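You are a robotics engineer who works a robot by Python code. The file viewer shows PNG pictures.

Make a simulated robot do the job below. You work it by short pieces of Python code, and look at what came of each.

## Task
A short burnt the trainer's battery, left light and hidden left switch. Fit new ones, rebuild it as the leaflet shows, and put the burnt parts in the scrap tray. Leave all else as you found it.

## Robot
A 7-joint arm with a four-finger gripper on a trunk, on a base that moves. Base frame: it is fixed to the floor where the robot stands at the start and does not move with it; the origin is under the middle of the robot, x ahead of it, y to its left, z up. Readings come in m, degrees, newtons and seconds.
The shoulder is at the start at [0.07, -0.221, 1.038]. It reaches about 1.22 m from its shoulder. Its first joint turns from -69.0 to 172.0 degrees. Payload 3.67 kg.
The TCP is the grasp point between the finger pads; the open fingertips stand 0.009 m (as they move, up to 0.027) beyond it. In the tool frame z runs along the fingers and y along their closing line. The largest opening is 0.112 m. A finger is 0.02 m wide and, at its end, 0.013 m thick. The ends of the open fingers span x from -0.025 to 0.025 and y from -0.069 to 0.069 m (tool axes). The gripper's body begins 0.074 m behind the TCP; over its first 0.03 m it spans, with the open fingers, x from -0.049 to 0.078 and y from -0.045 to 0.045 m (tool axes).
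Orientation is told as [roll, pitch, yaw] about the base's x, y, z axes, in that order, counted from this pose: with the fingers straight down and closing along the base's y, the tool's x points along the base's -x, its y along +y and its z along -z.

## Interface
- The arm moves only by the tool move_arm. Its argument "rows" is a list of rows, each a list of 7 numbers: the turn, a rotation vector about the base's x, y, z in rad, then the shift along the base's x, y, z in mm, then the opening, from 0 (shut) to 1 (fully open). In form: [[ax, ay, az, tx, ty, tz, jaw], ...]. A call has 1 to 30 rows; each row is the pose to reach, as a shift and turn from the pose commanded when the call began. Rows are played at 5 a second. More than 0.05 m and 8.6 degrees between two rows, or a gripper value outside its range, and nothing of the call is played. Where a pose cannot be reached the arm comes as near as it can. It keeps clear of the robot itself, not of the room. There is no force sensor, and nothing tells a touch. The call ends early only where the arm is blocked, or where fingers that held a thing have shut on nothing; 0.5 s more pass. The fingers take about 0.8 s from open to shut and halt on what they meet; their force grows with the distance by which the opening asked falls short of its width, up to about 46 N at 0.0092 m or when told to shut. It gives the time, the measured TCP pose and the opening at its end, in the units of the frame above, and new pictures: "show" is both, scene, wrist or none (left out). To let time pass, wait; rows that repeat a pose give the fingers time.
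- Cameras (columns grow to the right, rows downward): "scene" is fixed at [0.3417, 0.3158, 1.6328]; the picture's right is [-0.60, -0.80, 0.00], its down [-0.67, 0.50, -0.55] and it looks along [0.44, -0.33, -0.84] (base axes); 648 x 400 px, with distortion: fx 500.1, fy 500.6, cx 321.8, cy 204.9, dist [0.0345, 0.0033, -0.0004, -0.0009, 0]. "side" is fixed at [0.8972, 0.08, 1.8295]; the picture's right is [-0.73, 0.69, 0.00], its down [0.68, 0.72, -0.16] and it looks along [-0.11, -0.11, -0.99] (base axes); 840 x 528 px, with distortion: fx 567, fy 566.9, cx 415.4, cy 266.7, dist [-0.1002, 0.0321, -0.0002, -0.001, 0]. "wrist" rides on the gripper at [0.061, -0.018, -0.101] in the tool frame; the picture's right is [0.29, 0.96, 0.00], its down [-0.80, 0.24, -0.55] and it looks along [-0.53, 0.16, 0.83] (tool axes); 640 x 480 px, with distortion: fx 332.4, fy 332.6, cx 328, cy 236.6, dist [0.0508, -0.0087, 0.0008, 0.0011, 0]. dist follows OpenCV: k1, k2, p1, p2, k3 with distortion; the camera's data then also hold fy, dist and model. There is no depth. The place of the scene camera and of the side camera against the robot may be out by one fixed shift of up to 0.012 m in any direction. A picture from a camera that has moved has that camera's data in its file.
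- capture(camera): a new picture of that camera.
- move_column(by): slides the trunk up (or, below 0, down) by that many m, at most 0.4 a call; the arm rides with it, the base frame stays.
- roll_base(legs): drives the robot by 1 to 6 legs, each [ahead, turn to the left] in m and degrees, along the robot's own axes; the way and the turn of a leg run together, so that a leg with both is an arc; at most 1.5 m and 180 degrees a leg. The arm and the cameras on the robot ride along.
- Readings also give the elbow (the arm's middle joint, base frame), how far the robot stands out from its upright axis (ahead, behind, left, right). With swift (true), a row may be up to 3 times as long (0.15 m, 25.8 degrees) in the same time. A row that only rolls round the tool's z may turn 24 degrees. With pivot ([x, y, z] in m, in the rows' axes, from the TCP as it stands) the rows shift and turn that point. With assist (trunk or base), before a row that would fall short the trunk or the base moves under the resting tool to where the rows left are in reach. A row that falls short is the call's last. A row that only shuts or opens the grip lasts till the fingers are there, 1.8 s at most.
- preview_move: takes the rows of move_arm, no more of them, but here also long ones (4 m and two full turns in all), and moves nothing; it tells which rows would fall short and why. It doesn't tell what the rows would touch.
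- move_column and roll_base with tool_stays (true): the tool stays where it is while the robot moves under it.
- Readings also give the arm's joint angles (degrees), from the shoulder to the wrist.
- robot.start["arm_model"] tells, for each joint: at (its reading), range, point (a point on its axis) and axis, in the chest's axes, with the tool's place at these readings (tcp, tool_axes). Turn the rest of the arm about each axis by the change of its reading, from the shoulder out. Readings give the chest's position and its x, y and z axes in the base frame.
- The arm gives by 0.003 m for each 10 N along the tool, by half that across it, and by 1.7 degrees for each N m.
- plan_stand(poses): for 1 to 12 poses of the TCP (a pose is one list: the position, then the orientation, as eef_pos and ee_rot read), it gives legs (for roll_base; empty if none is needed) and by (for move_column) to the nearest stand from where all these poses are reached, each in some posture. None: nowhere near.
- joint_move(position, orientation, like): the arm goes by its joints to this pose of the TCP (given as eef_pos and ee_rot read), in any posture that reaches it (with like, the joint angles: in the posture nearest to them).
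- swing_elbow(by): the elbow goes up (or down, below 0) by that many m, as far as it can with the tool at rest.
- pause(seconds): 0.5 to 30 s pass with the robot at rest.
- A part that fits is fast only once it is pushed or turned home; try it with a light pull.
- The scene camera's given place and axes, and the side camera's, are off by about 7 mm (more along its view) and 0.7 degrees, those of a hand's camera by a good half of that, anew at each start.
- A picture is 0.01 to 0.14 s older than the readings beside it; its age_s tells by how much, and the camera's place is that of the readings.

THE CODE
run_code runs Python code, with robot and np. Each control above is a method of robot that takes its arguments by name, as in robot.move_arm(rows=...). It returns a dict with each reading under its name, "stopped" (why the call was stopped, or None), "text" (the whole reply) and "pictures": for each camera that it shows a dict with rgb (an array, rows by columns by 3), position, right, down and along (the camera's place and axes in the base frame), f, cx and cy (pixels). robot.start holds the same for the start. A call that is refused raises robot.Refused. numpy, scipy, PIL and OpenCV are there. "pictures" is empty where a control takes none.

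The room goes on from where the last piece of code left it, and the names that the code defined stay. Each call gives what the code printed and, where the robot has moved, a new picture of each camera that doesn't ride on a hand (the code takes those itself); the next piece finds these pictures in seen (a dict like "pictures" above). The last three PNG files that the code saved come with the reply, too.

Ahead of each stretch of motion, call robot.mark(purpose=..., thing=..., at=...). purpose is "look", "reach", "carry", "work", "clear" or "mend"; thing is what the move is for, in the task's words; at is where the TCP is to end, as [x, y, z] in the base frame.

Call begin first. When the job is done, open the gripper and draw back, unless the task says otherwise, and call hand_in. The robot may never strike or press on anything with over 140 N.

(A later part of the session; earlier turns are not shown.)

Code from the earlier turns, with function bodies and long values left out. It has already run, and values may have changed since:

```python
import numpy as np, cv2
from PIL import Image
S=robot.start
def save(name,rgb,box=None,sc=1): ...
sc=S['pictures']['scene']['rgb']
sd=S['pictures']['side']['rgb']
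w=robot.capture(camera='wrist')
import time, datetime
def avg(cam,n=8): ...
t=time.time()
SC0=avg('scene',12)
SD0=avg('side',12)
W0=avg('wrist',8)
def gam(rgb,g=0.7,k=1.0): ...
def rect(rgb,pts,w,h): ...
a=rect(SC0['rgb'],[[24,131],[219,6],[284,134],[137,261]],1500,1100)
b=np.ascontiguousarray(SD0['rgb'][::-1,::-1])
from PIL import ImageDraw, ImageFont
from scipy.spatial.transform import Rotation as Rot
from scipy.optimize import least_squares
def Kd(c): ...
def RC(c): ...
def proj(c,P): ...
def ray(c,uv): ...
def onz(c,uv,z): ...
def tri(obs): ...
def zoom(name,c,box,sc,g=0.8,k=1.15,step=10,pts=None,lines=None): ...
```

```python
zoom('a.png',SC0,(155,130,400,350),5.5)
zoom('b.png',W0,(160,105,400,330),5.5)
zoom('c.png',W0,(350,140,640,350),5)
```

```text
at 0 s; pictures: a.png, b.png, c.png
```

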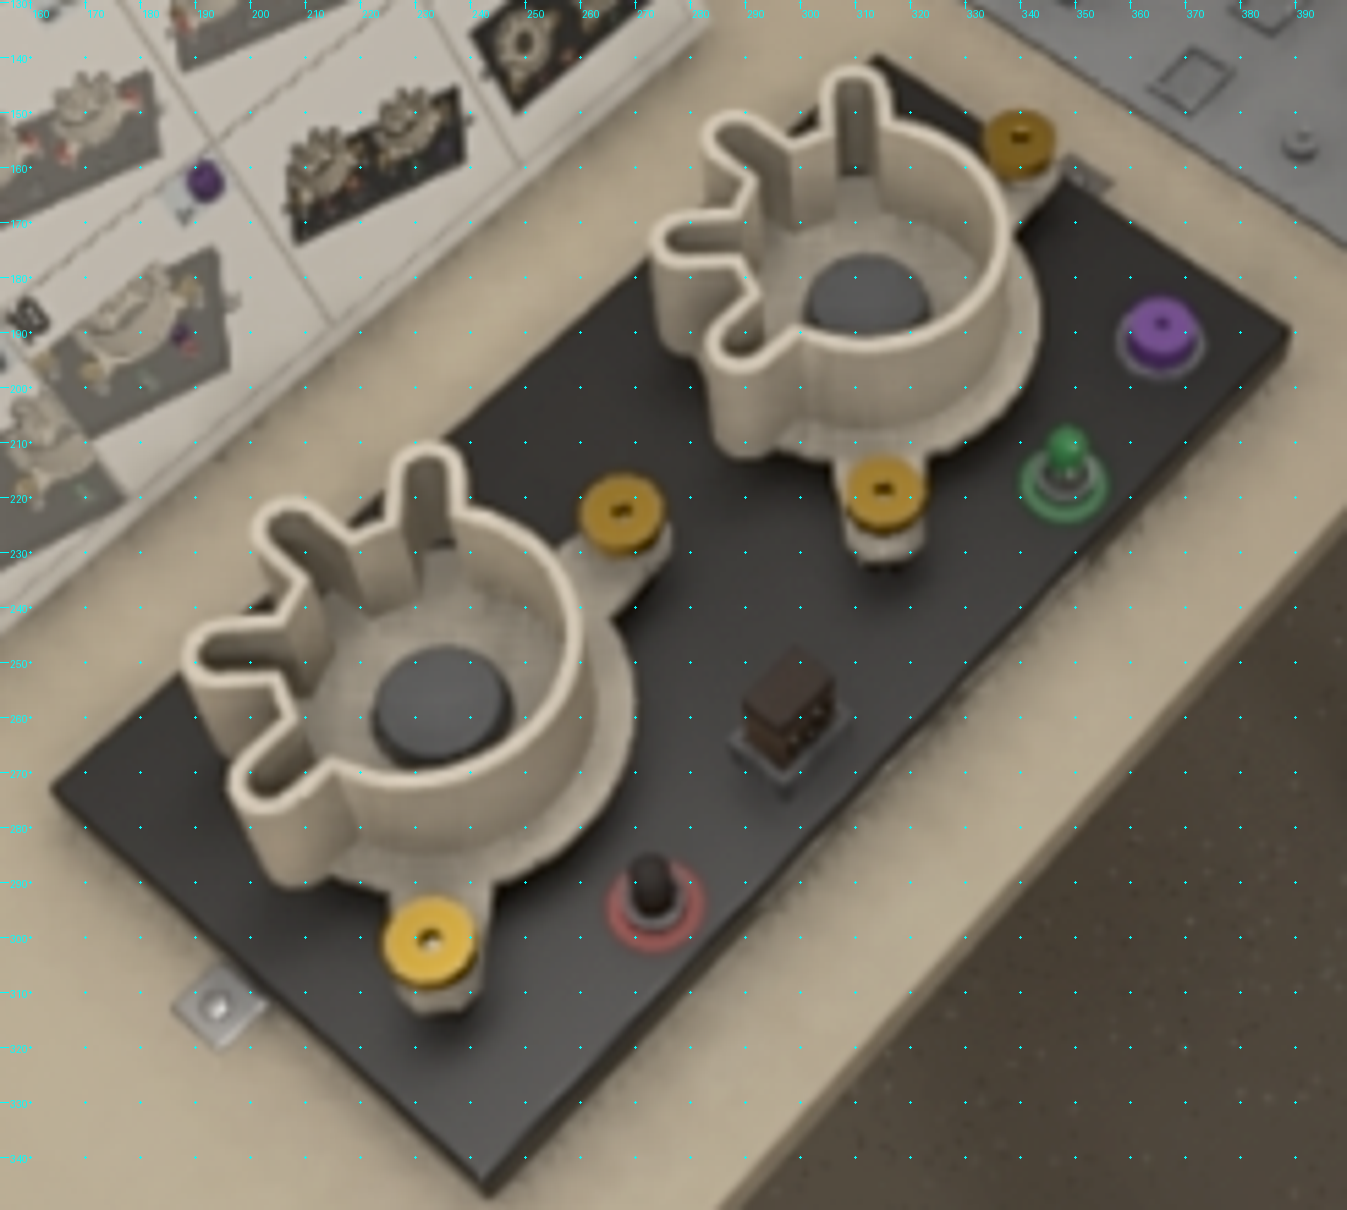

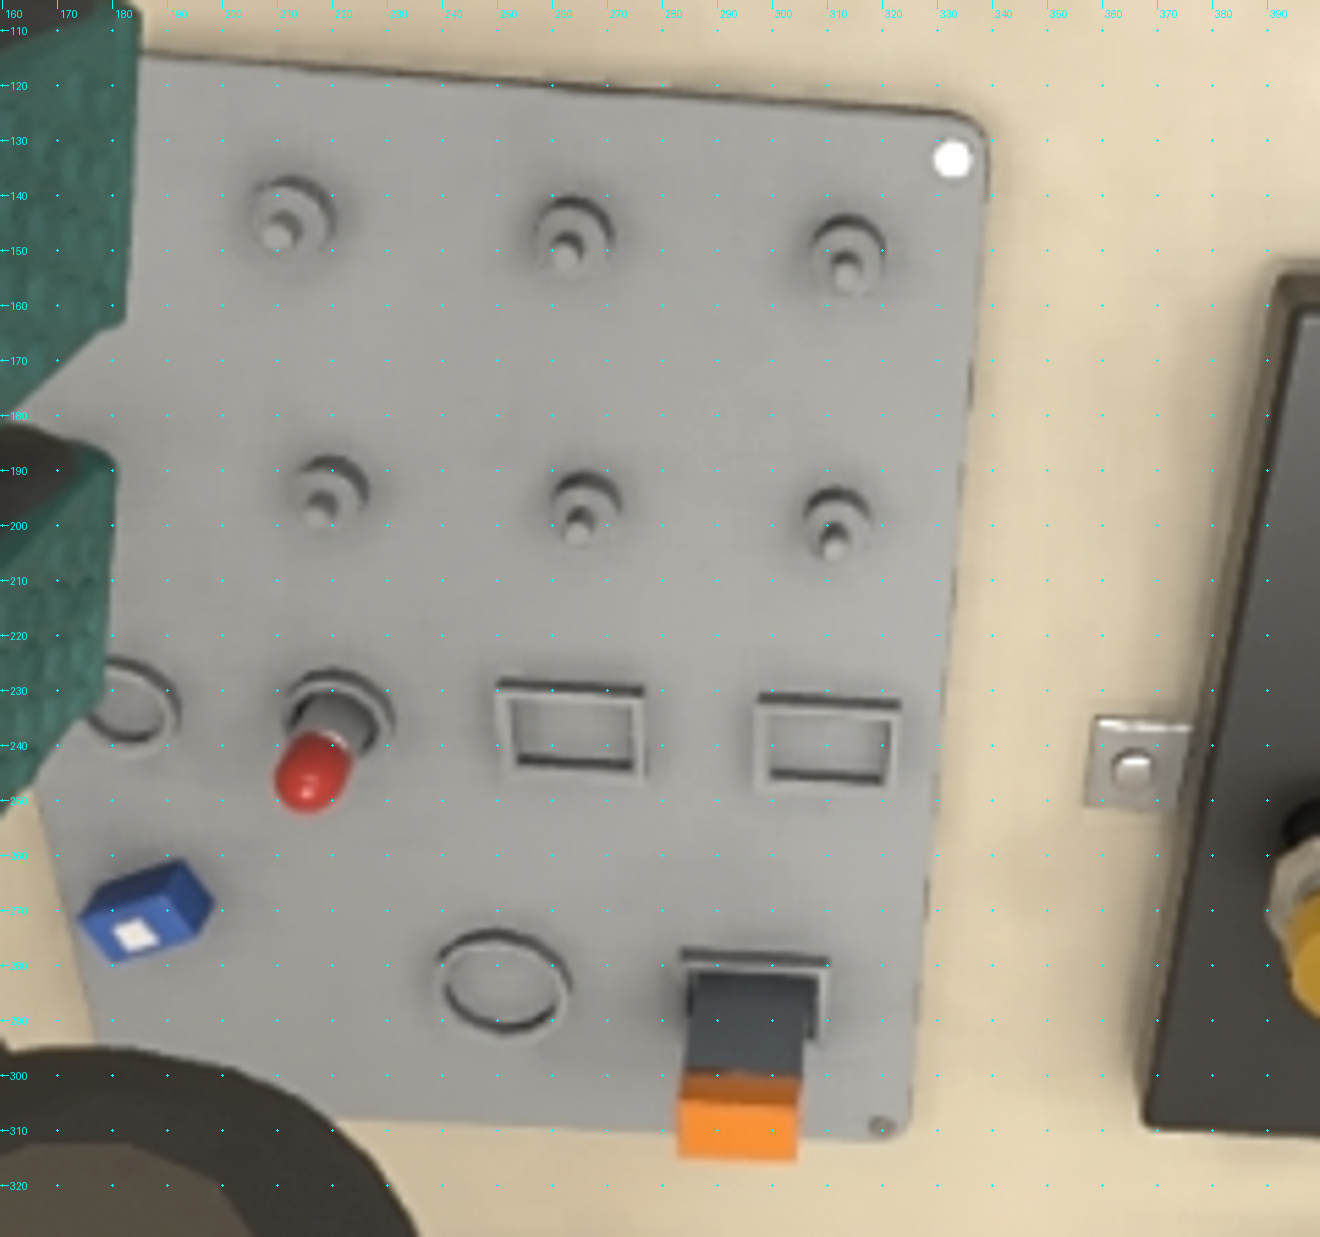

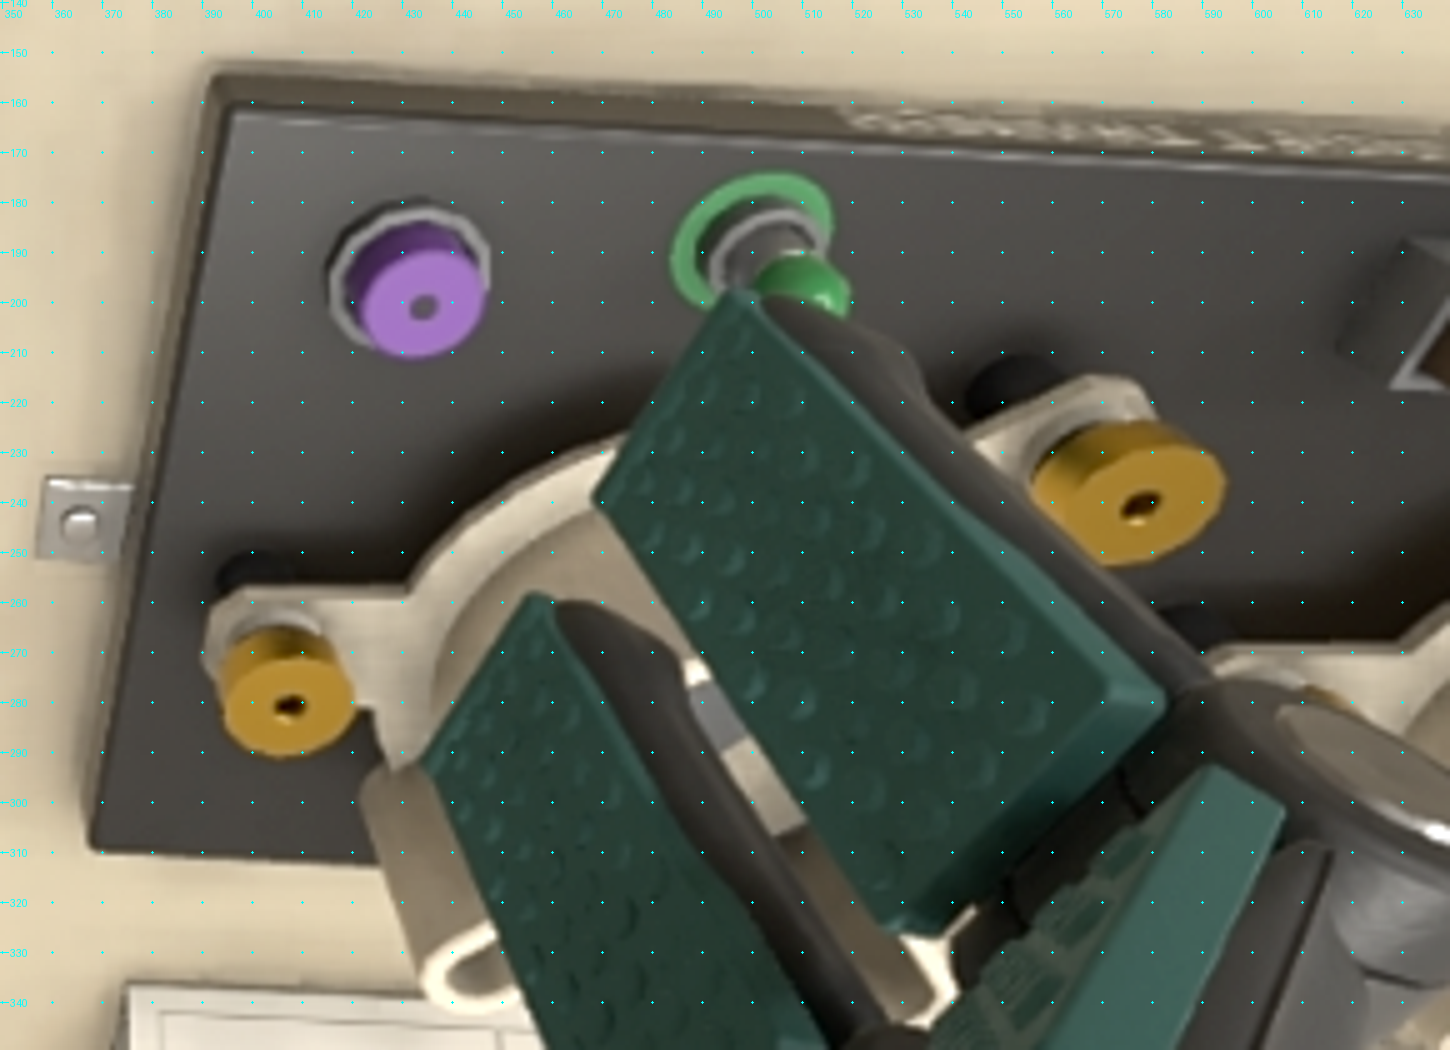

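```python
V={'sc':SC0,'sd':SD0,'w0':W0}
OBS=[]
def add(view,box0,sc,d):
    for n,(X,Y) in d.items():
        global OBS
        OBS=[o for o in OBS if not(o[0]==view and o[1]==n)]
        OBS.append((view,n,np.array([X/sc+box0[0]-.5,Y/sc+box0[1]-.5])))
add('sd',(320,195),5,dict(nRR=(224.5,327),nRL=(667,414),nLR=(723,657),nLL=(1171,745),buz=(389.5,183),bFR=(348,69),bBR=(37,513),bFL=(1294,687),bBL=(998,1159),tabR=(155,299),tabL=(1153,961),
  gring=(557,270),rring=(1036,584),capL=(924,796),capR=(427.5,466),obat=(882,478)))
add('sd',(150,105),5,dict(pFR=(711,152),pFL=(1093,406),pBL=(727,918),pBR=(342,654),sww=(463.5,530),nbat=(700,761),hole=(597,693),sq1=(751,566),sq2=(865,642),
  p00=(715,204),p01=(818,272),p02=(923,340),p03=(1026,407),p10=(634,317),p11=(736,384),p12=(841,452),p13=(946,520),tcorner=(698,48)))
add('sc',(155,130),5.5,dict(nRR=(1020,139),nRL=(884,490),nLR=(622,511),nLL=(430,940),buz=(1162,324),tabL=(218,1007),bFR=(1291,328),bBR=(878,55),bFL=(486,1182),bBL=(50,787),
  gring=(1064,483),rring=(656,904),capL=(442,703),obat=(789,686)))
add('sc',(270,25),6,dict(pFR=(1144,630),pFL=(864,930),pBL=(337,591),pBR=(631,332),sww=(742,401),nbat=(484,514),hole=(575,508),sq1=(698,632),sq2=(610,717),tcorner=(1271,634)))
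add('w0',(160,105),5.5,dict(pFL=(952.5,159),pBL=(881,1126),sww=(136,935),nbat=(738,1131),hole=(503,986),sq1=(572,736),sq2=(826,748),tabR=(1133,771),
  p01=(277,238),p02=(566,257),p03=(846,277),p11=(318,515),p12=(577,531),p13=(833,547)))
add('w0',(350,140),5,dict(nRR=(289,705),nRL=(1141,506),buz=(424,307),bFR=(230,110),bBR=(88,850),gring=(752,243)))
def corr(c,x):
    q=dict(c); R=RC(c); R2=Rot.from_rotvec(x[3:]).as_matrix()@R
    q['position']=np.array(c['position'])+R.T@x[:3]; q['right'],q['down'],q['along']=R2; return q
CAL={'sc':np.zeros(6),'sd':np.zeros(6),'w':np.zeros(6)}
VD={}
def kind(v): return 'w' if v[0]=='w' else v[:2]
def cam(v): 
    c=corr(V[v],CAL[kind(v)])
    return corr(c,VD[v]) if v in VD else c
PT={}
FLAT=[['nRR','nRL','nLR','nLL'],['bFR','bBR','bFL','bBL','gring','rring'],['pFR','pFL','pBL','pBR'],['tabR','tabL'],['sq1','sq2','hole'],['p01','p02','p03','p11','p12','p13']]
def BA(verbose=True):
    names=sorted({o[1] for o in OBS if sum(p[1]==o[1] for p in OBS)>=2})
    obs=[o for o in OBS if o[1] in names]
    wv=sorted({o[0] for o in obs if o[0][0]=='w'})
    P0=np.array([tri([(cam(v),uv) for v,m,uv in obs if m==n])[0] for n in names])
    idx={n:i for i,n in enumerate(names)}
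    views=sorted({o[0] for o in obs})
    by={v:([idx[o[1]] for o in obs if o[0]==v],np.array([o[2] for o in obs if o[0]==v])) for v in views}
    n0=18+6*len(wv)
    def f(x):
        C={'sc':x[:6],'sd':x[6:12],'w':x[12:18]}; P=x[n0:].reshape(-1,3); r=[]
        for v in views:
            c=corr(V[v],C[kind(v)])
            if v in wv: j=wv.index(v); c=corr(c,x[18+6*j:24+6*j])
            r.append(((proj(c,P[by[v][0]])-by[v][1])/(0.5 if v[0]=='w' else 0.35)).ravel())
        r.append(x[:6]/np.r_[[.007]*3,[.009]*3]); r.append(x[6:12]/np.r_[[.007]*3,[.009]*3]); r.append(x[12:18]/np.r_[[.003]*3,[.005]*3])
        r.append((x[18:n0].reshape(-1,6)/np.r_[[.0003]*3,[.0007]*3]).ravel())
        for g in FLAT:
            z=np.array([P[idx[n],2] for n in g if n in idx])
            if len(z)>1: r.append((z-z.mean())/0.0004)
        return np.concatenate(r)
    x0=np.r_[CAL['sc'],CAL['sd'],CAL['w'],np.zeros(6*len(wv)),P0.ravel()]
    s=least_squares(f,x0,loss='soft_l1',f_scale=2.0,x_scale=0.001)
    x=s.x; CAL['sc'],CAL['sd'],CAL['w']=x[:6],x[6:12],x[12:18]
    for j,v in enumerate(wv): VD[v]=x[18+6*j:24+6*j]
    cov=np.linalg.inv(s.jac.T@s.jac); sg=np.sqrt(np.diag(cov))
    for n in names: PT[n]=x[n0:].reshape(-1,3)[idx[n]]
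    print('cost',s.cost,len(s.fun)-len(x))
    for j,k in enumerate(['sc','sd','w']): print(k,CAL[k][:3]*1000,np.degrees(CAL[k][3:]),'+-',sg[6*j:6*j+3]*1000)
    if verbose:
        for n in names:
            print(n,PT[n],np.round(sg[n0:].reshape(-1,3)[idx[n]]*1000,1),' '.join(f"{v}:{np.round(proj(cam(v),PT[n])[0]-uv,1)}" for v,m,uv in obs if m==n))
BA()
```

```text
cost 16.43756414604696 82
sc [2.6626 0.9501 2.825 ] [ 0.0285 -0.2564  0.233 ] +- [4.2452 3.9685 5.0537]
sd [ 2.2366 -1.3327 -3.8257] [-0.2631 -0.2557  0.1925] +- [4.7416 4.5475 5.1561]
w [0.1073 0.4182 0.5032] [0.2918 0.3085 0.026 ] +- [2.7999 2.7916 2.8169]
bBL [0.8372 0.3036 0.7783] [3.8 4.3 4.5] sd:[0.1 0.1] sc:[ 0.1 -0.1]
bBR [ 0.9331 -0.1127  0.7782] [3.8 3.2 4.5] sd:[-0.  0.] sc:[ 0.3 -0.4] w0:[0.5 0.1]
bFL [0.635  0.2573 0.7783] [3.4 4.  4.5] sd:[-0.  -0.4] sc:[-0.3 -0. ]
bFR [ 0.7315 -0.1583  0.7783] [3.1 3.  4.5] sd:[0.1 0. ] sc:[ 0.2 -0.1] w0:[0.  0.1]
buz [ 0.753  -0.111   0.7963] [3.1 3.  4.4] sd:[0.2 0.1] sc:[ 0.1 -0. ] w0:[-0.1  0.1]
capL [0.7688 0.1868 0.8111] [3.4 3.7 4.5] sd:[-0.  -0.1] sc:[-0.1  0. ]
gring [ 0.7278 -0.0461  0.7786] [3.1 3.1 4.5] sd:[0.  0.3] sc:[0.1 0.2] w0:[-0.3 -0.2]
hole [ 0.9456 -0.27    0.7649] [3.9 3.5 4.7] sd:[0.2 0. ] sc:[-0.1 -0. ] w0:[-0.3  0. ]
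nLL [0.6938 0.2341 0.8236] [3.3 3.9 4.2] sd:[-0.   0.1] sc:[0.1 0. ]
nLR [0.7884 0.1012 0.8236] [3.3 3.4 4.2] sd:[-0.   0.1] sc:[0.1 0.1]
nRL [0.7423 0.0243 0.8236] [3.1 3.2 4.2] sd:[-0.1  0. ] sc:[0. 0.] w0:[ 0.1 -0. ]
nRR [ 0.8366 -0.1081  0.8235] [3.3 3.  4.2] sd:[0.1 0. ] sc:[ 0.1 -0.1] w0:[0.  0.1]
nbat [ 0.9325 -0.2111  0.8076] [3.7 3.3 4.5] sd:[-0.2 -0.2] sc:[-0.1  0.4] w0:[0.1 0.2]
obat [0.7012 0.0939 0.8214] [3.1 3.3 4.5] sd:[-0.1 -0.3] sc:[-0.3  0.1]
p01 [ 0.7716 -0.3357  0.775 ] [3.2 3.5 4.6] sd:[-0.1 -0.1] w0:[ 0.2 -0. ]
p02 [ 0.7602 -0.2863  0.775 ] [3.2 3.3 4.6] sd:[-0.1 -0.1] w0:[0.2 0. ]
p03 [ 0.7492 -0.2378  0.775 ] [3.1 3.1 4.6] sd:[0.1 0.1] w0:[-0.1 -0. ]
p11 [ 0.8251 -0.3232  0.775 ] [3.4 3.5 4.6] sd:[-0.  -0.1] w0:[0.1 0.1]
p12 [ 0.8137 -0.2744  0.775 ] [3.4 3.3 4.6] sd:[-0.2 -0.1] w0:[ 0.3 -0. ]
p13 [ 0.8025 -0.2258  0.7751] [3.3 3.2 4.6] sd:[-0.2  0.1] w0:[ 0.1 -0.2]
pBL [ 0.967  -0.1701  0.7628] [4.  3.3 4.8] sd:[0.  0.2] sc:[0.2 0.1] w0:[-0.1  0.1]
pBR [ 1.009  -0.3521  0.7628] [4.3 3.9 4.8] sd:[-0.1 -0. ] sc:[-0.   0.1]
pFL [ 0.7274 -0.2244  0.7627] [3.1 3.1 4.7] sd:[ 0.1 -0.4] sc:[-0.3 -0. ] w0:[-0.1  0.1]
pFR [ 0.7684 -0.4074  0.7628] [3.4 3.9 4.8] sd:[0.1 0.4] sc:[ 0.4 -0.1]
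rring [0.6796 0.1634 0.7785] [3.2 3.6 4.5] sd:[-0.2  0.3] sc:[0.2 0.2]
sq1 [ 0.8688 -0.2672  0.7649] [3.5 3.4 4.7] sd:[-0.  -0.1] sc:[-0.3 -0.3] w0:[ 0.1 -0.4]
sq2 [ 0.8563 -0.2137  0.7649] [3.5 3.2 4.7] sd:[ 0.2 -0. ] sc:[-0.2 -0.3] w0:[-0.1 -0.2]
sww [ 0.9409 -0.3501  0.7786] [3.9 3.7 4.7] sd:[0.2 0. ] sc:[-0.2  0.2] w0:[-0.5  0.2]
tabL [0.7429 0.2957 0.7609] [3.6 4.3 4.7] sd:[ 0.1 -0. ] sc:[-0.  -0.1]
tabR [ 0.8453 -0.1463  0.761 ] [3.4 3.1 4.7] sd:[0.  0.1] w0:[-0.1 -0.1]
tcorner [ 0.7415 -0.4492  0.7563] [3.4 4.2 5.1] sd:[-0.  -0.1] sc:[-0.1  0. ]
at 0 s; pictures: none, as the robot has not moved
```

```python
R0=np.array([[-1,0,0],[0,1,0],[0,0,-1.]]).T
def Rtool(rpy): return Rot.from_euler('xyz',rpy,degrees=True).as_matrix()@R0
def intool(c,pos,rpy):
    R=Rtool(rpy); q=dict(c); q['position']=R.T@(np.array(c['position'])-pos)
    for k in('right','down','along'): q[k]=R.T@np.array(c[k])
    return q
WT0=intool(W0,np.array(S['eef_pos']),S['ee_rot']); print(WT0['position'],WT0['right'],WT0['down'],WT0['along'])
print(S['eef_pos'],S['ee_rot'])
for cc in (WT0,corr(WT0,CAL['w'])):
  for uv,y in [((185,107),-.056),((182.5,163),-.056),((180.5,188),-.056),((178,232),-.056),((497,197),.056),((467.5,239),.056),((456,258),.056),((433.5,292),.056)]:
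    d=ray(cc,uv); t=(y-cc['position'][1])/d[1]; print(uv,cc['position']+t*d)
zoom('a.png',W0,(0,80,260,330),5,g=0.6)
ex=(PT['bBL']-PT['bFL']+PT['bBR']-PT['bFR']); ey=(PT['bBL']-PT['bBR']+PT['bFL']-PT['bFR'])
print(np.degrees(np.arctan2(ex[1],ex[0])),np.degrees(np.arctan2(-ey[0],ey[1])),np.linalg.norm(ex)/2,np.linalg.norm(ey)/2)
def ortho(c,ctr,z,half,res=0.0002,yaw=0,name=None,g=0.8,k=1.15,step=0.01,circles=(),polys=()):
    # up = +x (rotated by yaw), left = +y
    hx,hy=(half,half) if np.isscalar(half) else half
    ca,sa=np.cos(np.radians(yaw)),np.sin(np.radians(yaw))
    a=np.arange(hx,-hx,-res); b=np.arange(hy,-hy,-res); A,B=np.meshgrid(a,b,indexing='ij')
    P=np.stack([ctr[0]+A*ca-B*sa,ctr[1]+A*sa+B*ca,np.full_like(A,z)],-1)
    uv=proj(c,P.reshape(-1,3)).reshape(A.shape+(2,)).astype(np.float32)
    im=Image.fromarray(cv2.remap(gam(c['rgb'],g,k),uv[...,0],uv[...,1],cv2.INTER_CUBIC)); d=ImageDraw.Draw(im)
    f=lambda x,y:((hy-y)/res,(hx-x)/res)
    for i in range(-int(hx/step),int(hx/step)+1):
        d.text((2,f(i*step,0)[1]-5),f'{i*step*1000:.0f}',fill=(0,255,255))
        for j in range(-int(hy/step),int(hy/step)+1):
            X,Y=f(i*step,j*step); r=2 if i==0 and j==0 else 1; d.ellipse([X-r,Y-r,X+r,Y+r],fill=(0,255,255))
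    for j in range(-int(hy/step),int(hy/step)+1): d.text((f(0,j*step)[0]-5,2),f'{j*step*1000:.0f}',fill=(0,255,255))
    for x,y,r in circles:
        X,Y=f(x,y); d.ellipse([X-r/res,Y-r/res,X+r/res,Y+r/res],outline=(255,0,255))
    for L in polys: d.line([f(*p) for p in L],fill=(255,0,255))
    if name: im.save(name)
    return im
ortho(cam('sd'),(0.87,0.1),0.76,(0.35,0.6),0.0008,0,'b.png',step=0.05)
ortho(cam('sd'),PT['capL'],0.85,(0.13,0.13),0.00022,13,'c.png')
```

```text
[ 0.0616 -0.0192 -0.1009] [0.2881 0.9576 0.0004] [-0.7973  0.2402 -0.5537] [-0.5303  0.1592  0.8328]
[0.6938, -0.2366, 0.9924] [0.0, 0.0, 0.0]
(185, 107) [ 0.0241 -0.056   0.0124]
(182.5, 163) [ 0.0043 -0.056   0.0128]
(180.5, 188) [-0.0055 -0.056   0.0123]
(178, 232) [-0.0259 -0.056   0.0125]
(497, 197) [0.0256 0.056  0.0096]
(467.5, 239) [0.0056 0.056  0.0107]
(456, 258) [-0.004   0.056   0.0102]
(433.5, 292) [-0.0242  0.056   0.0105]
(185, 107) [ 0.0231 -0.056   0.0117]
(182.5, 163) [ 0.0035 -0.056   0.0119]
(180.5, 188) [-0.0063 -0.056   0.0112]
(178, 232) [-0.0264 -0.056   0.0111]
(497, 197) [0.0241 0.056  0.0101]
(467.5, 239) [0.004 0.056 0.011]
(456, 258) [-0.0057  0.056   0.0105]
(433.5, 292) [-0.026   0.056   0.0108]
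12.821580859075267 13.021339862010311 0.20704030018166047 0.4269875260434658
at 0 s; pictures: a.png, b.png, c.png
```

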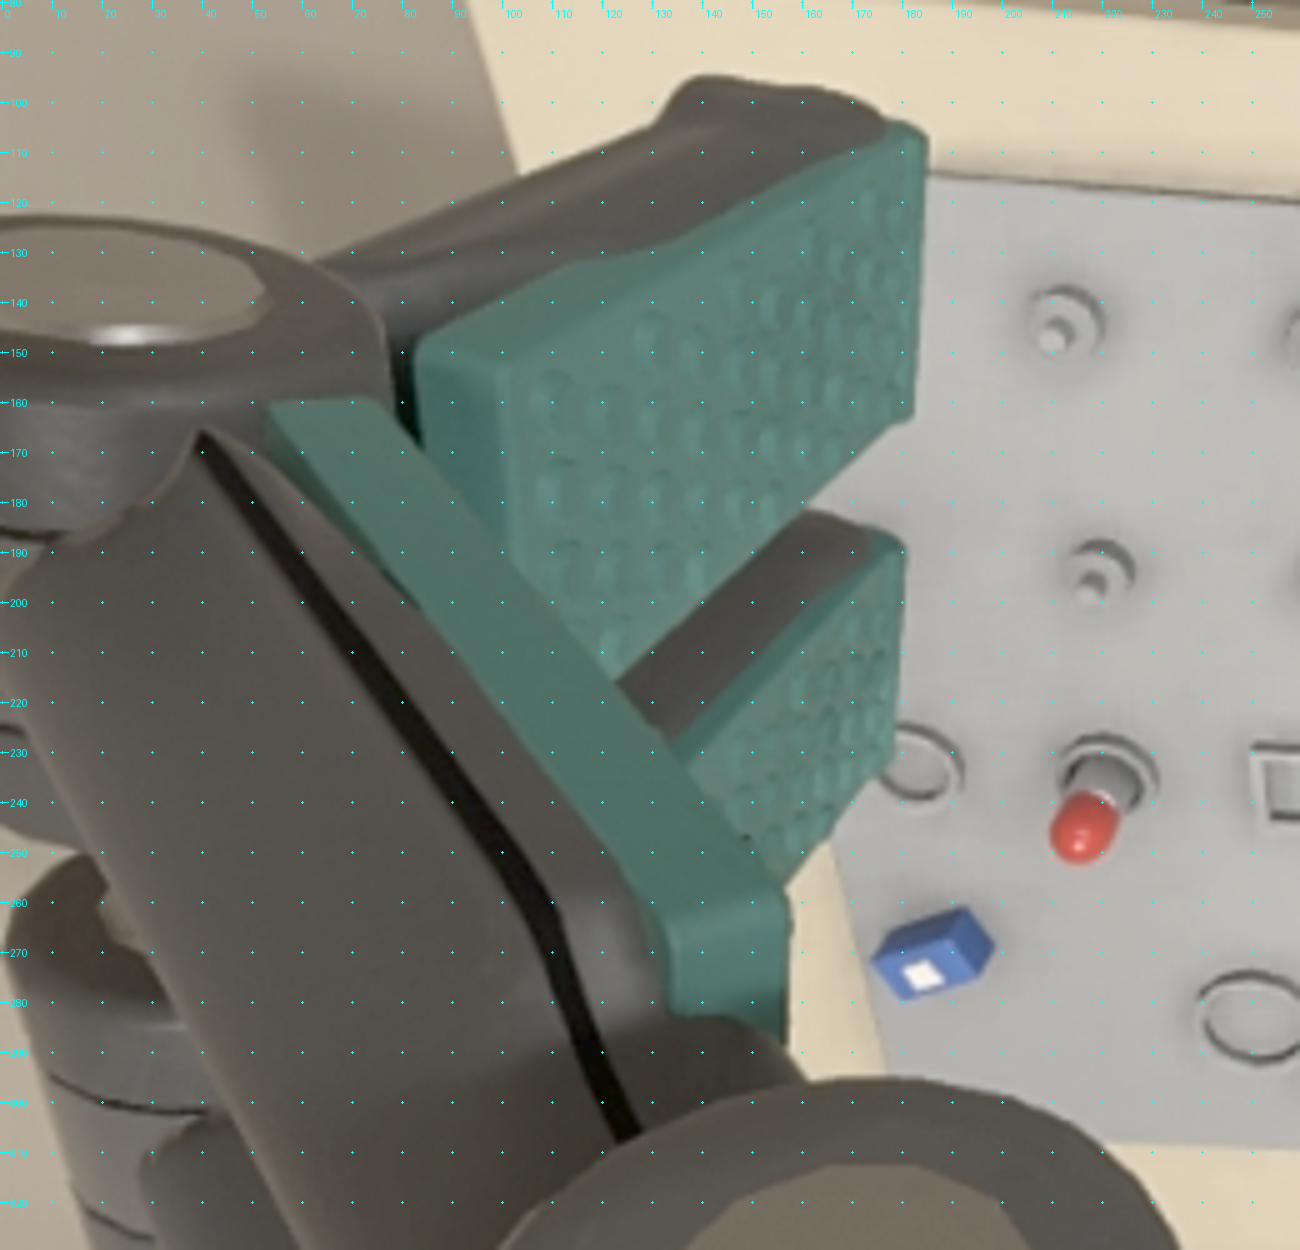

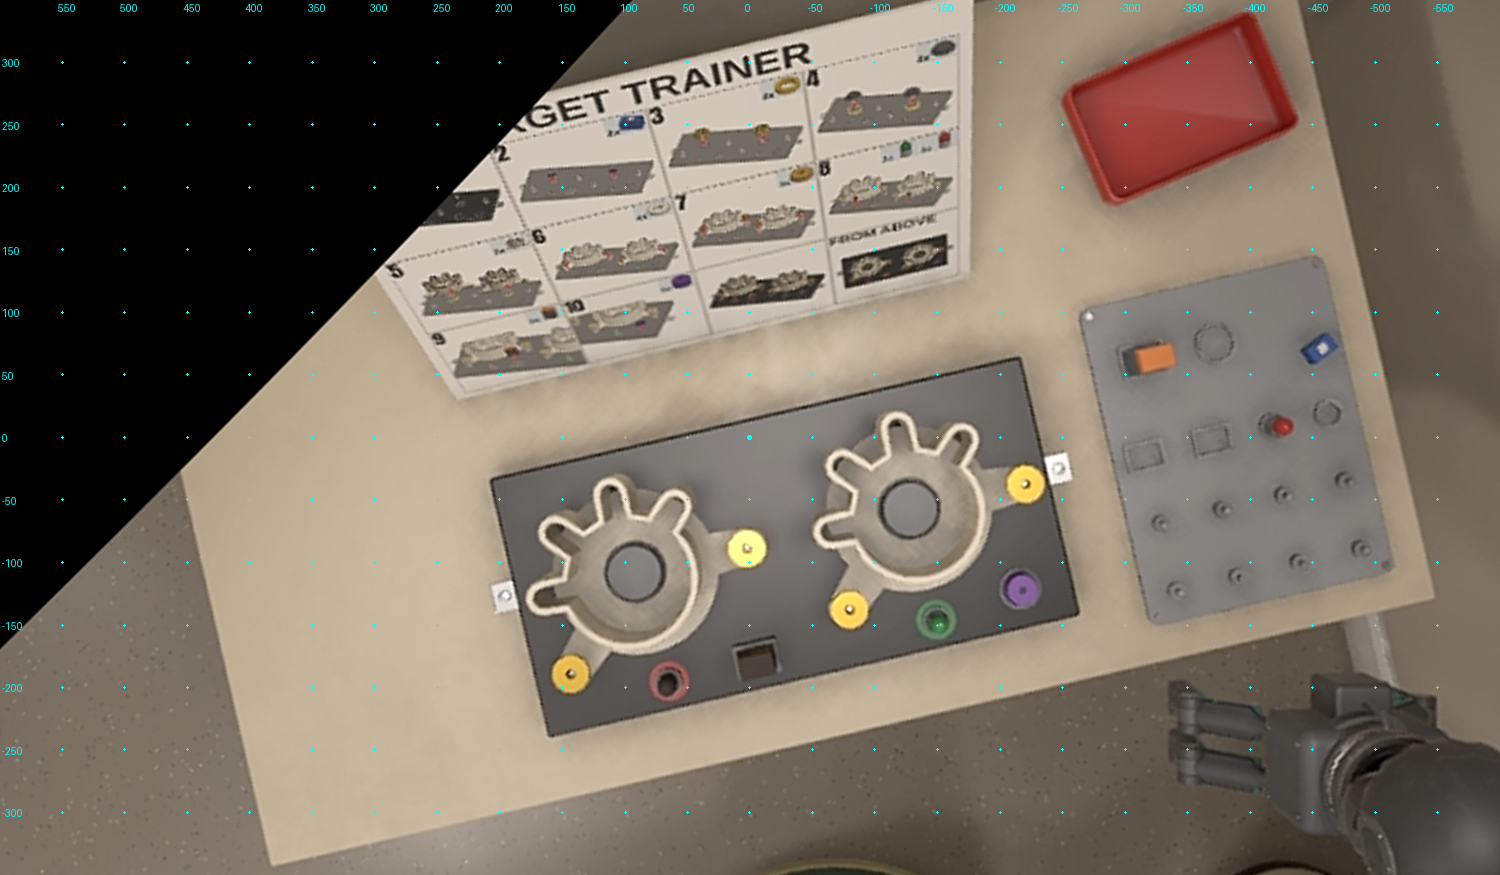

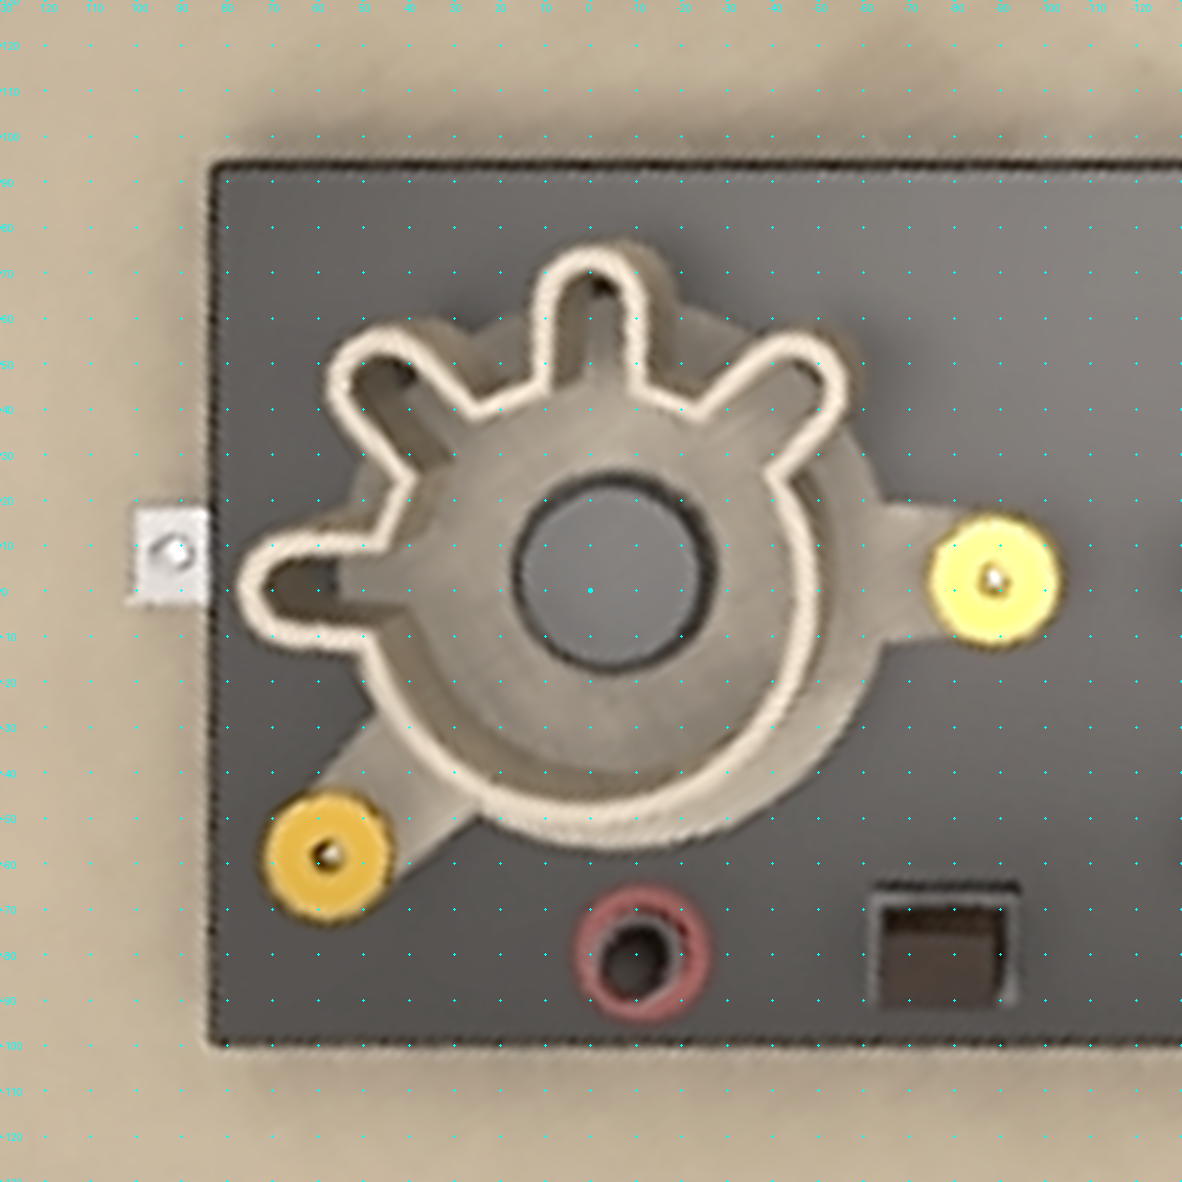

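```python
def plane_view(c,org,e_up,e_right,hu,hr,res,name=None,g=0.6,k=1.15,step=0.01,polys=()):
    a=np.arange(hu,-hu,-res); b=np.arange(-hr,hr,res); A,B=np.meshgrid(a,b,indexing='ij')
    P=np.array(org)+A[...,None]*np.array(e_up)+B[...,None]*np.array(e_right)
    uv=proj(c,P.reshape(-1,3)).reshape(A.shape+(2,)).astype(np.float32)
    X=((P-c['position'])@RC(c).T); bad=(X[...,2]<=0)|(np.hypot(X[...,0],X[...,1])>1.4*X[...,2]); uv[bad]=-10
    im=Image.fromarray(cv2.remap(gam(c['rgb'],g,k),uv[...,0],uv[...,1],cv2.INTER_CUBIC)); d=ImageDraw.Draw(im)
    f=lambda u,r:((r+hr)/res,(hu-u)/res)
    for i in range(-int(hu/step),int(hu/step)+1):
        d.text((2,f(i*step,0)[1]-5),f'{i*step*1000:.0f}',fill=(0,255,255))
        for j in range(-int(hr/step),int(hr/step)+1):
            X,Y=f(i*step,j*step); r=2 if i==0 and j==0 else 1; d.ellipse([X-r,Y-r,X+r,Y+r],fill=(0,255,255))
    for j in range(-int(hr/step),int(hr/step)+1): d.text((f(0,j*step)[0]-5,2),f'{j*step*1000:.0f}',fill=(0,255,255))
    for L in polys: d.line([f(*p) for p in L],fill=(255,0,255))
    if name: im.save(name)
    return im
plane_view(WT0,(0.025,0,-0.03),(0,0,-1),(0,1,0),0.06,0.1,0.00015,'a.png')
sct=intool(cam('sc'),np.array(S['eef_pos']),S['ee_rot']); sdt=intool(cam('sd'),np.array(S['eef_pos']),S['ee_rot'])
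i1=plane_view(sct,(0.025,0,-0.08),(0,0,-1),(0,1,0),0.12,0.1,0.0003)
i2=plane_view(sdt,(-0.025,0,-0.08),(0,0,-1),(0,1,0),0.12,0.1,0.0003)
def hcat(ims,name):
    W=sum(i.width for i in ims);H=max(i.height for i in ims);o=Image.new('RGB',(W,H));x=0
    for i in ims: o.paste(i,(x,0));x+=i.width
    if name: o.save(name)
    return o
def vcat(ims,name):
    W=max(i.width for i in ims);H=sum(i.height for i in ims);o=Image.new('RGB',(W,H));y=0
    for i in ims: o.paste(i,(0,y));y+=i.height
    if name: o.save(name)
    return o
hcat([i1,i2],'b.png')
hcat([ortho(cam('sc'),PT['capL'],z,(0.11,0.11),0.0003,13,circles=[(0,0,.05),(0,0,.063)]) for z in (0.85,0.803)],'c.png')
```

```text
at 0 s; pictures: a.png, b.png, c.png
```

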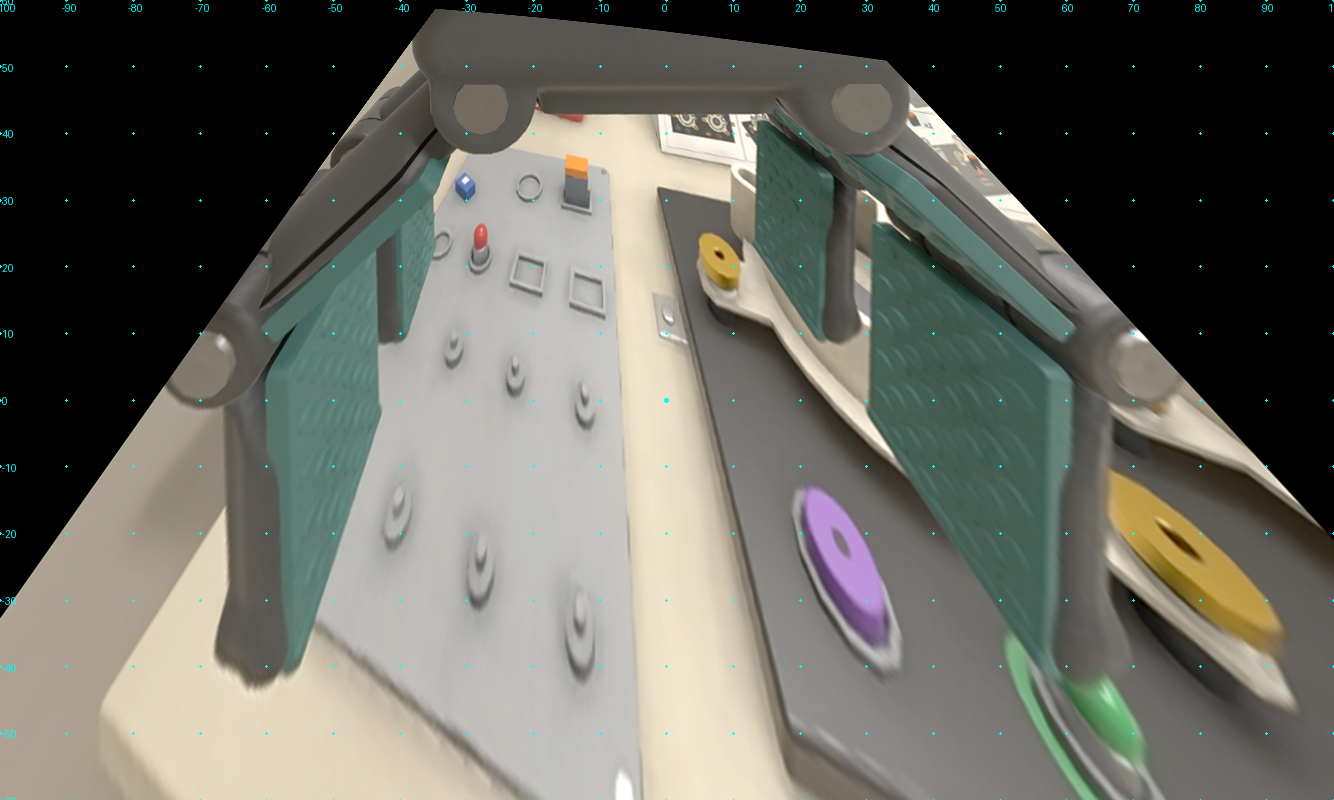

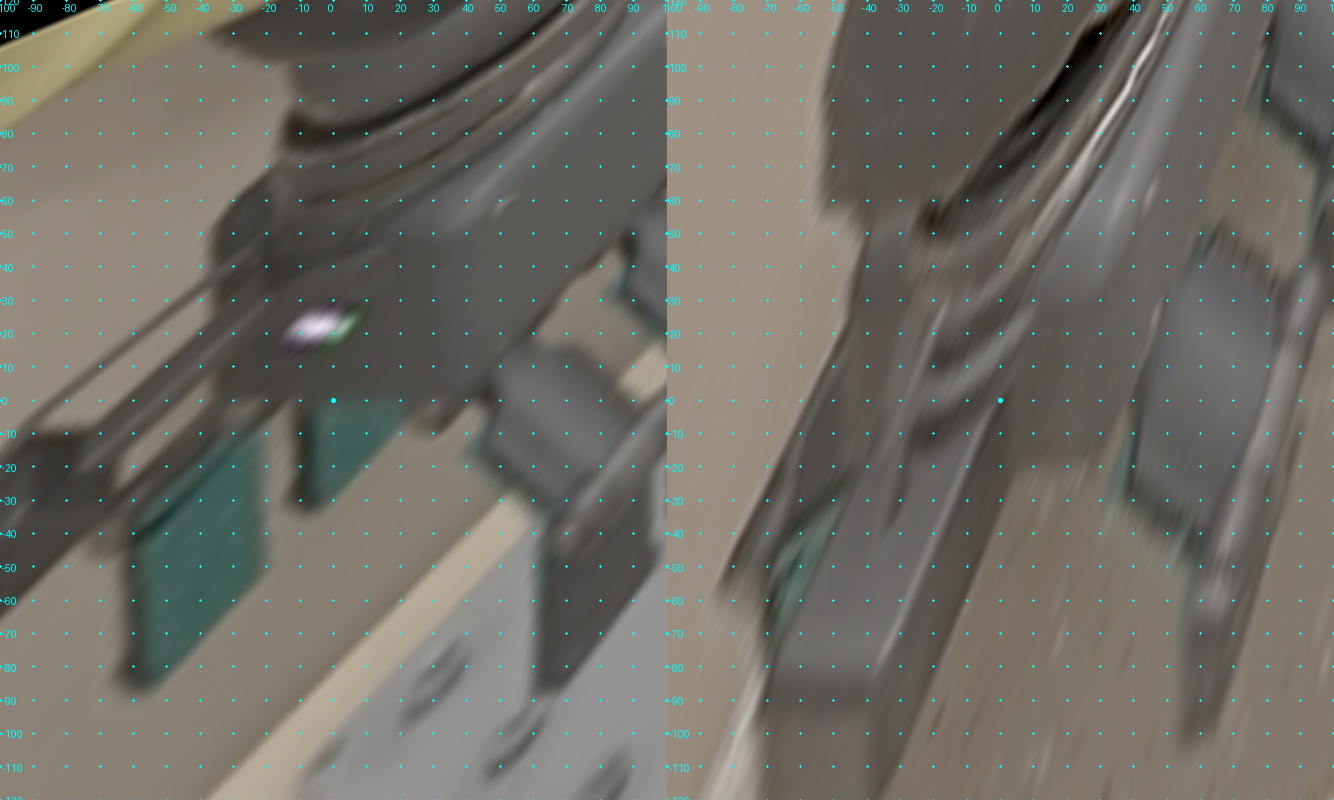

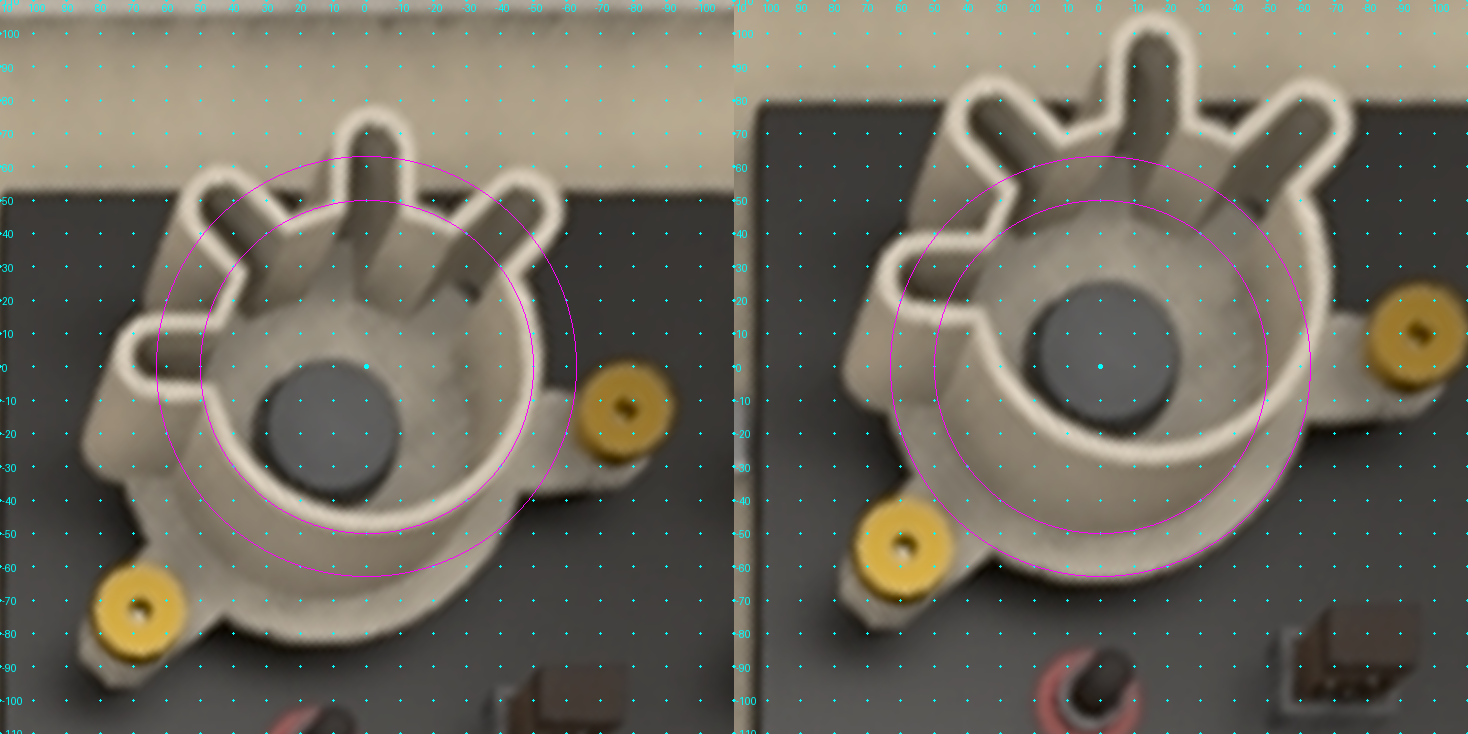

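```python
sc_,sd_=cam('sc'),cam('sd')
for n,a,b in [('leafBR',(284,134),(316,337)),('leafTR',(219,6),(225,419)),('leafBL',(137,261),(504,462)),
   ('trayFL',(308,90),(253.5,313)),('trayFR',(341,52),(179,279)),('trayBR',(308.5,39),(156.5,325)),('trayBL',(275,76),(231,361))]:
    print(n,*tri([(sc_,np.array(a,float)),(sd_,np.array(b,float))]))
print('led top',tri([(sc_,np.array((400,110.))),(sd_,np.array((276.2,200.))),(cam('w0'),np.array((215.3,246.)))]))
print('old led top',tri([(sc_,np.array((272.7,288.2))),(sd_,np.array((527.8,311.)))]))
CMD={'p':np.array([0.6938,-0.2370,0.9924]),'R':Rot.identity(),'jaw':1.0}
LOG=[]
def RR(r): 
    if isinstance(r,Rot): return r
    if np.isscalar(r): return Rot.from_euler('z',r,degrees=True)
    return Rot.from_euler('xyz',r,degrees=True)
def tipz(w): return 0.027-(0.057-np.sqrt(0.057**2-(w/2-0.014)**2))
def plan(wps,v=0.2,acc=0.35,wmax=38,blend=0.03,vend=None):
    # wps: (pos, rot, width or None); corner-rounded path, sampled at 5 Hz
    P=[CMD['p']];Q=[CMD['R']];J=[CMD['jaw']]
    for p,r,w in wps:
        P.append(np.array(p,float));Q.append(Q[-1] if r is None else RR(r));J.append(J[-1] if w is None else w/0.112)
    n=len(P)-1; ang=[(Q[i+1]*Q[i].inv()).as_rotvec() for i in range(n)]
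    L=np.array([max(np.linalg.norm(P[i+1]-P[i]),np.degrees(np.linalg.norm(ang[i]))/wmax*v,1e-4) for i in range(n)])
    cum=np.r_[0,np.cumsum(L)]; tot=cum[-1]
    bl=[0]+[min(blend,L[i]*.5,L[i+1]*.5) for i in range(n-1)]+[0]
    def ramp(s,b): return max(s,0) if b==0 or abs(s)>=b else (s+b)**2/(4*b)
    vv=min(v,np.sqrt(tot*acc)); T=tot/vv+vv/acc; N=max(1,int(np.ceil(T*5))); ta=vv/acc
    out=[]
    for k in range(1,N+1):
        t=T*k/N
        s=.5*acc*t*t if t<ta else (tot-.5*acc*(T-t)**2 if t>T-ta else .5*acc*ta*ta+vv*(t-ta))
        fr=[(ramp(s-cum[i],bl[i])-ramp(s-cum[i+1],bl[i+1]))/L[i] for i in range(n)]
        p=P[0]+sum(fr[i]*(P[i+1]-P[i]) for i in range(n)); q=Q[0]
        for i in range(n): q=Rot.from_rotvec(ang[i]*fr[i])*q
        j=J[0]+sum(fr[i]*(J[i+1]-J[i]) for i in range(n))
        out.append((p,q,float(np.clip(j,0,1))))
    return out
def torows(seq): return [[*map(float,(q*CMD['R'].inv()).as_rotvec()),*map(float,(p-CMD['p'])*1000),float(j)] for p,q,j in seq]
LAST=None
def play(seq,**kw):
    global LAST
    r=robot.move_arm(rows=torows(seq),**kw); LAST=r
    CMD['p'],CMD['R'],CMD['jaw']=np.array(seq[-1][0]),seq[-1][1],seq[-1][2]
    e=(np.array(r['eef_pos'])-CMD['p'])*1000; er=np.degrees((RR(r['ee_rot'])*CMD['R'].inv()).as_rotvec())
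    LOG.append((dict(CMD),{k:v for k,v in r.items() if k!='pictures'}))
    print(f"t={r['clock']} rows={len(seq)} cmd={CMD['p']} rpy={np.round(CMD['R'].as_euler('xyz',degrees=True),1)} err_mm={np.round(e,1)} err_deg={np.round(er,2)} open={r['opening']} j={r['joint angles']} stopped={r['stopped']}")
    if r['stopped']: print(r['text']); raise RuntimeError('stopped')
    return r
def go(wps,**kw): return play(plan(wps,**kw))
def grip(w,n=1): return play([(CMD['p'],CMD['R'],w/0.112)]*n)
def prev(wps):
    seq=[(np.array(p),RR(r),0.4) for p,r in wps]
    print(robot.preview_move(rows=torows(seq))['text'])
POSE={'w0':dict(CMD)}
def look(name,n=4):
    c=avg('wrist',n); V[name]=c; POSE[name]=dict(CMD)
    Rt=CMD['R'].as_matrix()@R0
    print(name,'cam in cmd tool frame',np.round(Rt.T@(c['position']-CMD['p'])*1000,2),np.round(np.degrees(Rot.from_matrix((RC(c)@Rt)@RC(WT0).T).as_rotvec()),2))
    return c
YB=12.95
prev([((0.70,0.094,0.90),YB),((0.70,0.094,0.83),YB),((0.70,0.094,0.94),YB),((1.05,-0.22,0.93),[0,-20,YB]),((1.095,-0.22,0.82),[0,-20,YB])])
prev([((1.095,-0.22,0.82),[0,-12,YB])])
prev([((1.095,-0.22,0.82),[0,0,YB])])
```

```text
leafBR [ 0.9993 -0.0744  0.7599] [array([-0.2,  0. ]), array([-0.1, -0.2])]
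leafTR [ 1.1461 -0.0398  1.0199] [array([-0.6,  0.1]), array([-0.3, -0.8])]
leafBL [0.9015 0.3338 0.7583] [array([-0.4,  0.1]), array([-0.2, -0.4])]
trayFL [ 1.0516 -0.1809  0.7941] [array([ 0., -0.]), array([0., 0.])]
trayFR [ 1.1151 -0.3283  0.7885] [array([ 0.1, -0. ]), array([0. , 0.1])]
trayBR [ 1.2021 -0.2909  0.7891] [array([ 0., -0.]), array([0., 0.])]
trayBL [ 1.1402 -0.1453  0.7901] [array([-0.6,  0.1]), array([-0.3, -0.8])]
led top (array([ 0.8794, -0.3166,  0.7881]), [array([0.1, 0.2]), array([0.1, 0.1]), array([-0.5,  0.5])])
old led top (array([0.6816, 0.1627, 0.8001]), [array([ 0.1, -0. ]), array([0. , 0.1])])
every row is in reach
every row is in reach
would fall short: row 1 (row 1: the arm is stretched; short by 0.025 m and 1.0 degrees; no clear posture reaches the last pose from here; it does with the base 0.1 m ahead and 0.0 to the left; it does with the tool turned by [7.0, -29.0, 0.0] degrees about the base axes; with assist the robot looks for a place from which the rows are in reach)
at 0 s; pictures: scene, side
```

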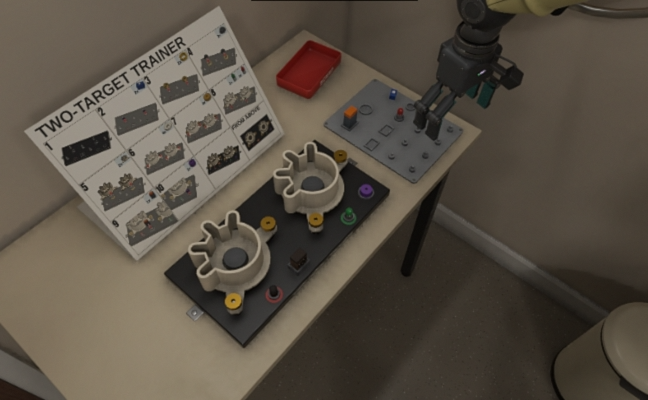

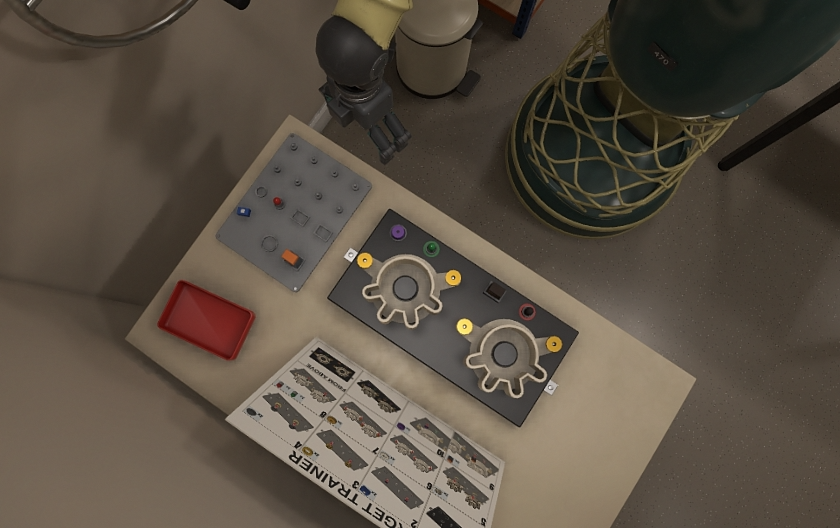

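```python
robot.mark(purpose='reach',thing='burnt battery',at=[0.7012,0.0939,0.832])
go([((0.70,0.06,0.96),YB,0.055),((0.7012,0.0939,0.90),YB,0.046)],v=0.22,blend=0.06)
c=look('w1',6)
zoom('a.png',c,(0,0,640,480),2.2,step=20)
```

```text
t=2.9 rows=12 cmd=[0.7012 0.0939 0.9   ] rpy=[ 0.  0. 13.] err_mm=[-0.3 -0.8 -0.6] err_deg=[ 0.    0.   -0.15] open=0.0466 j=[145.1, -12.0, 25.0, 98.5, -7.1, -45.3, 19.4] stopped=None
w1 cam in cmd tool frame [  63.15  -18.93 -100.6 ] [ 0.06  0.18 -0.06]
at 3 s; pictures: scene, side, a.png
```

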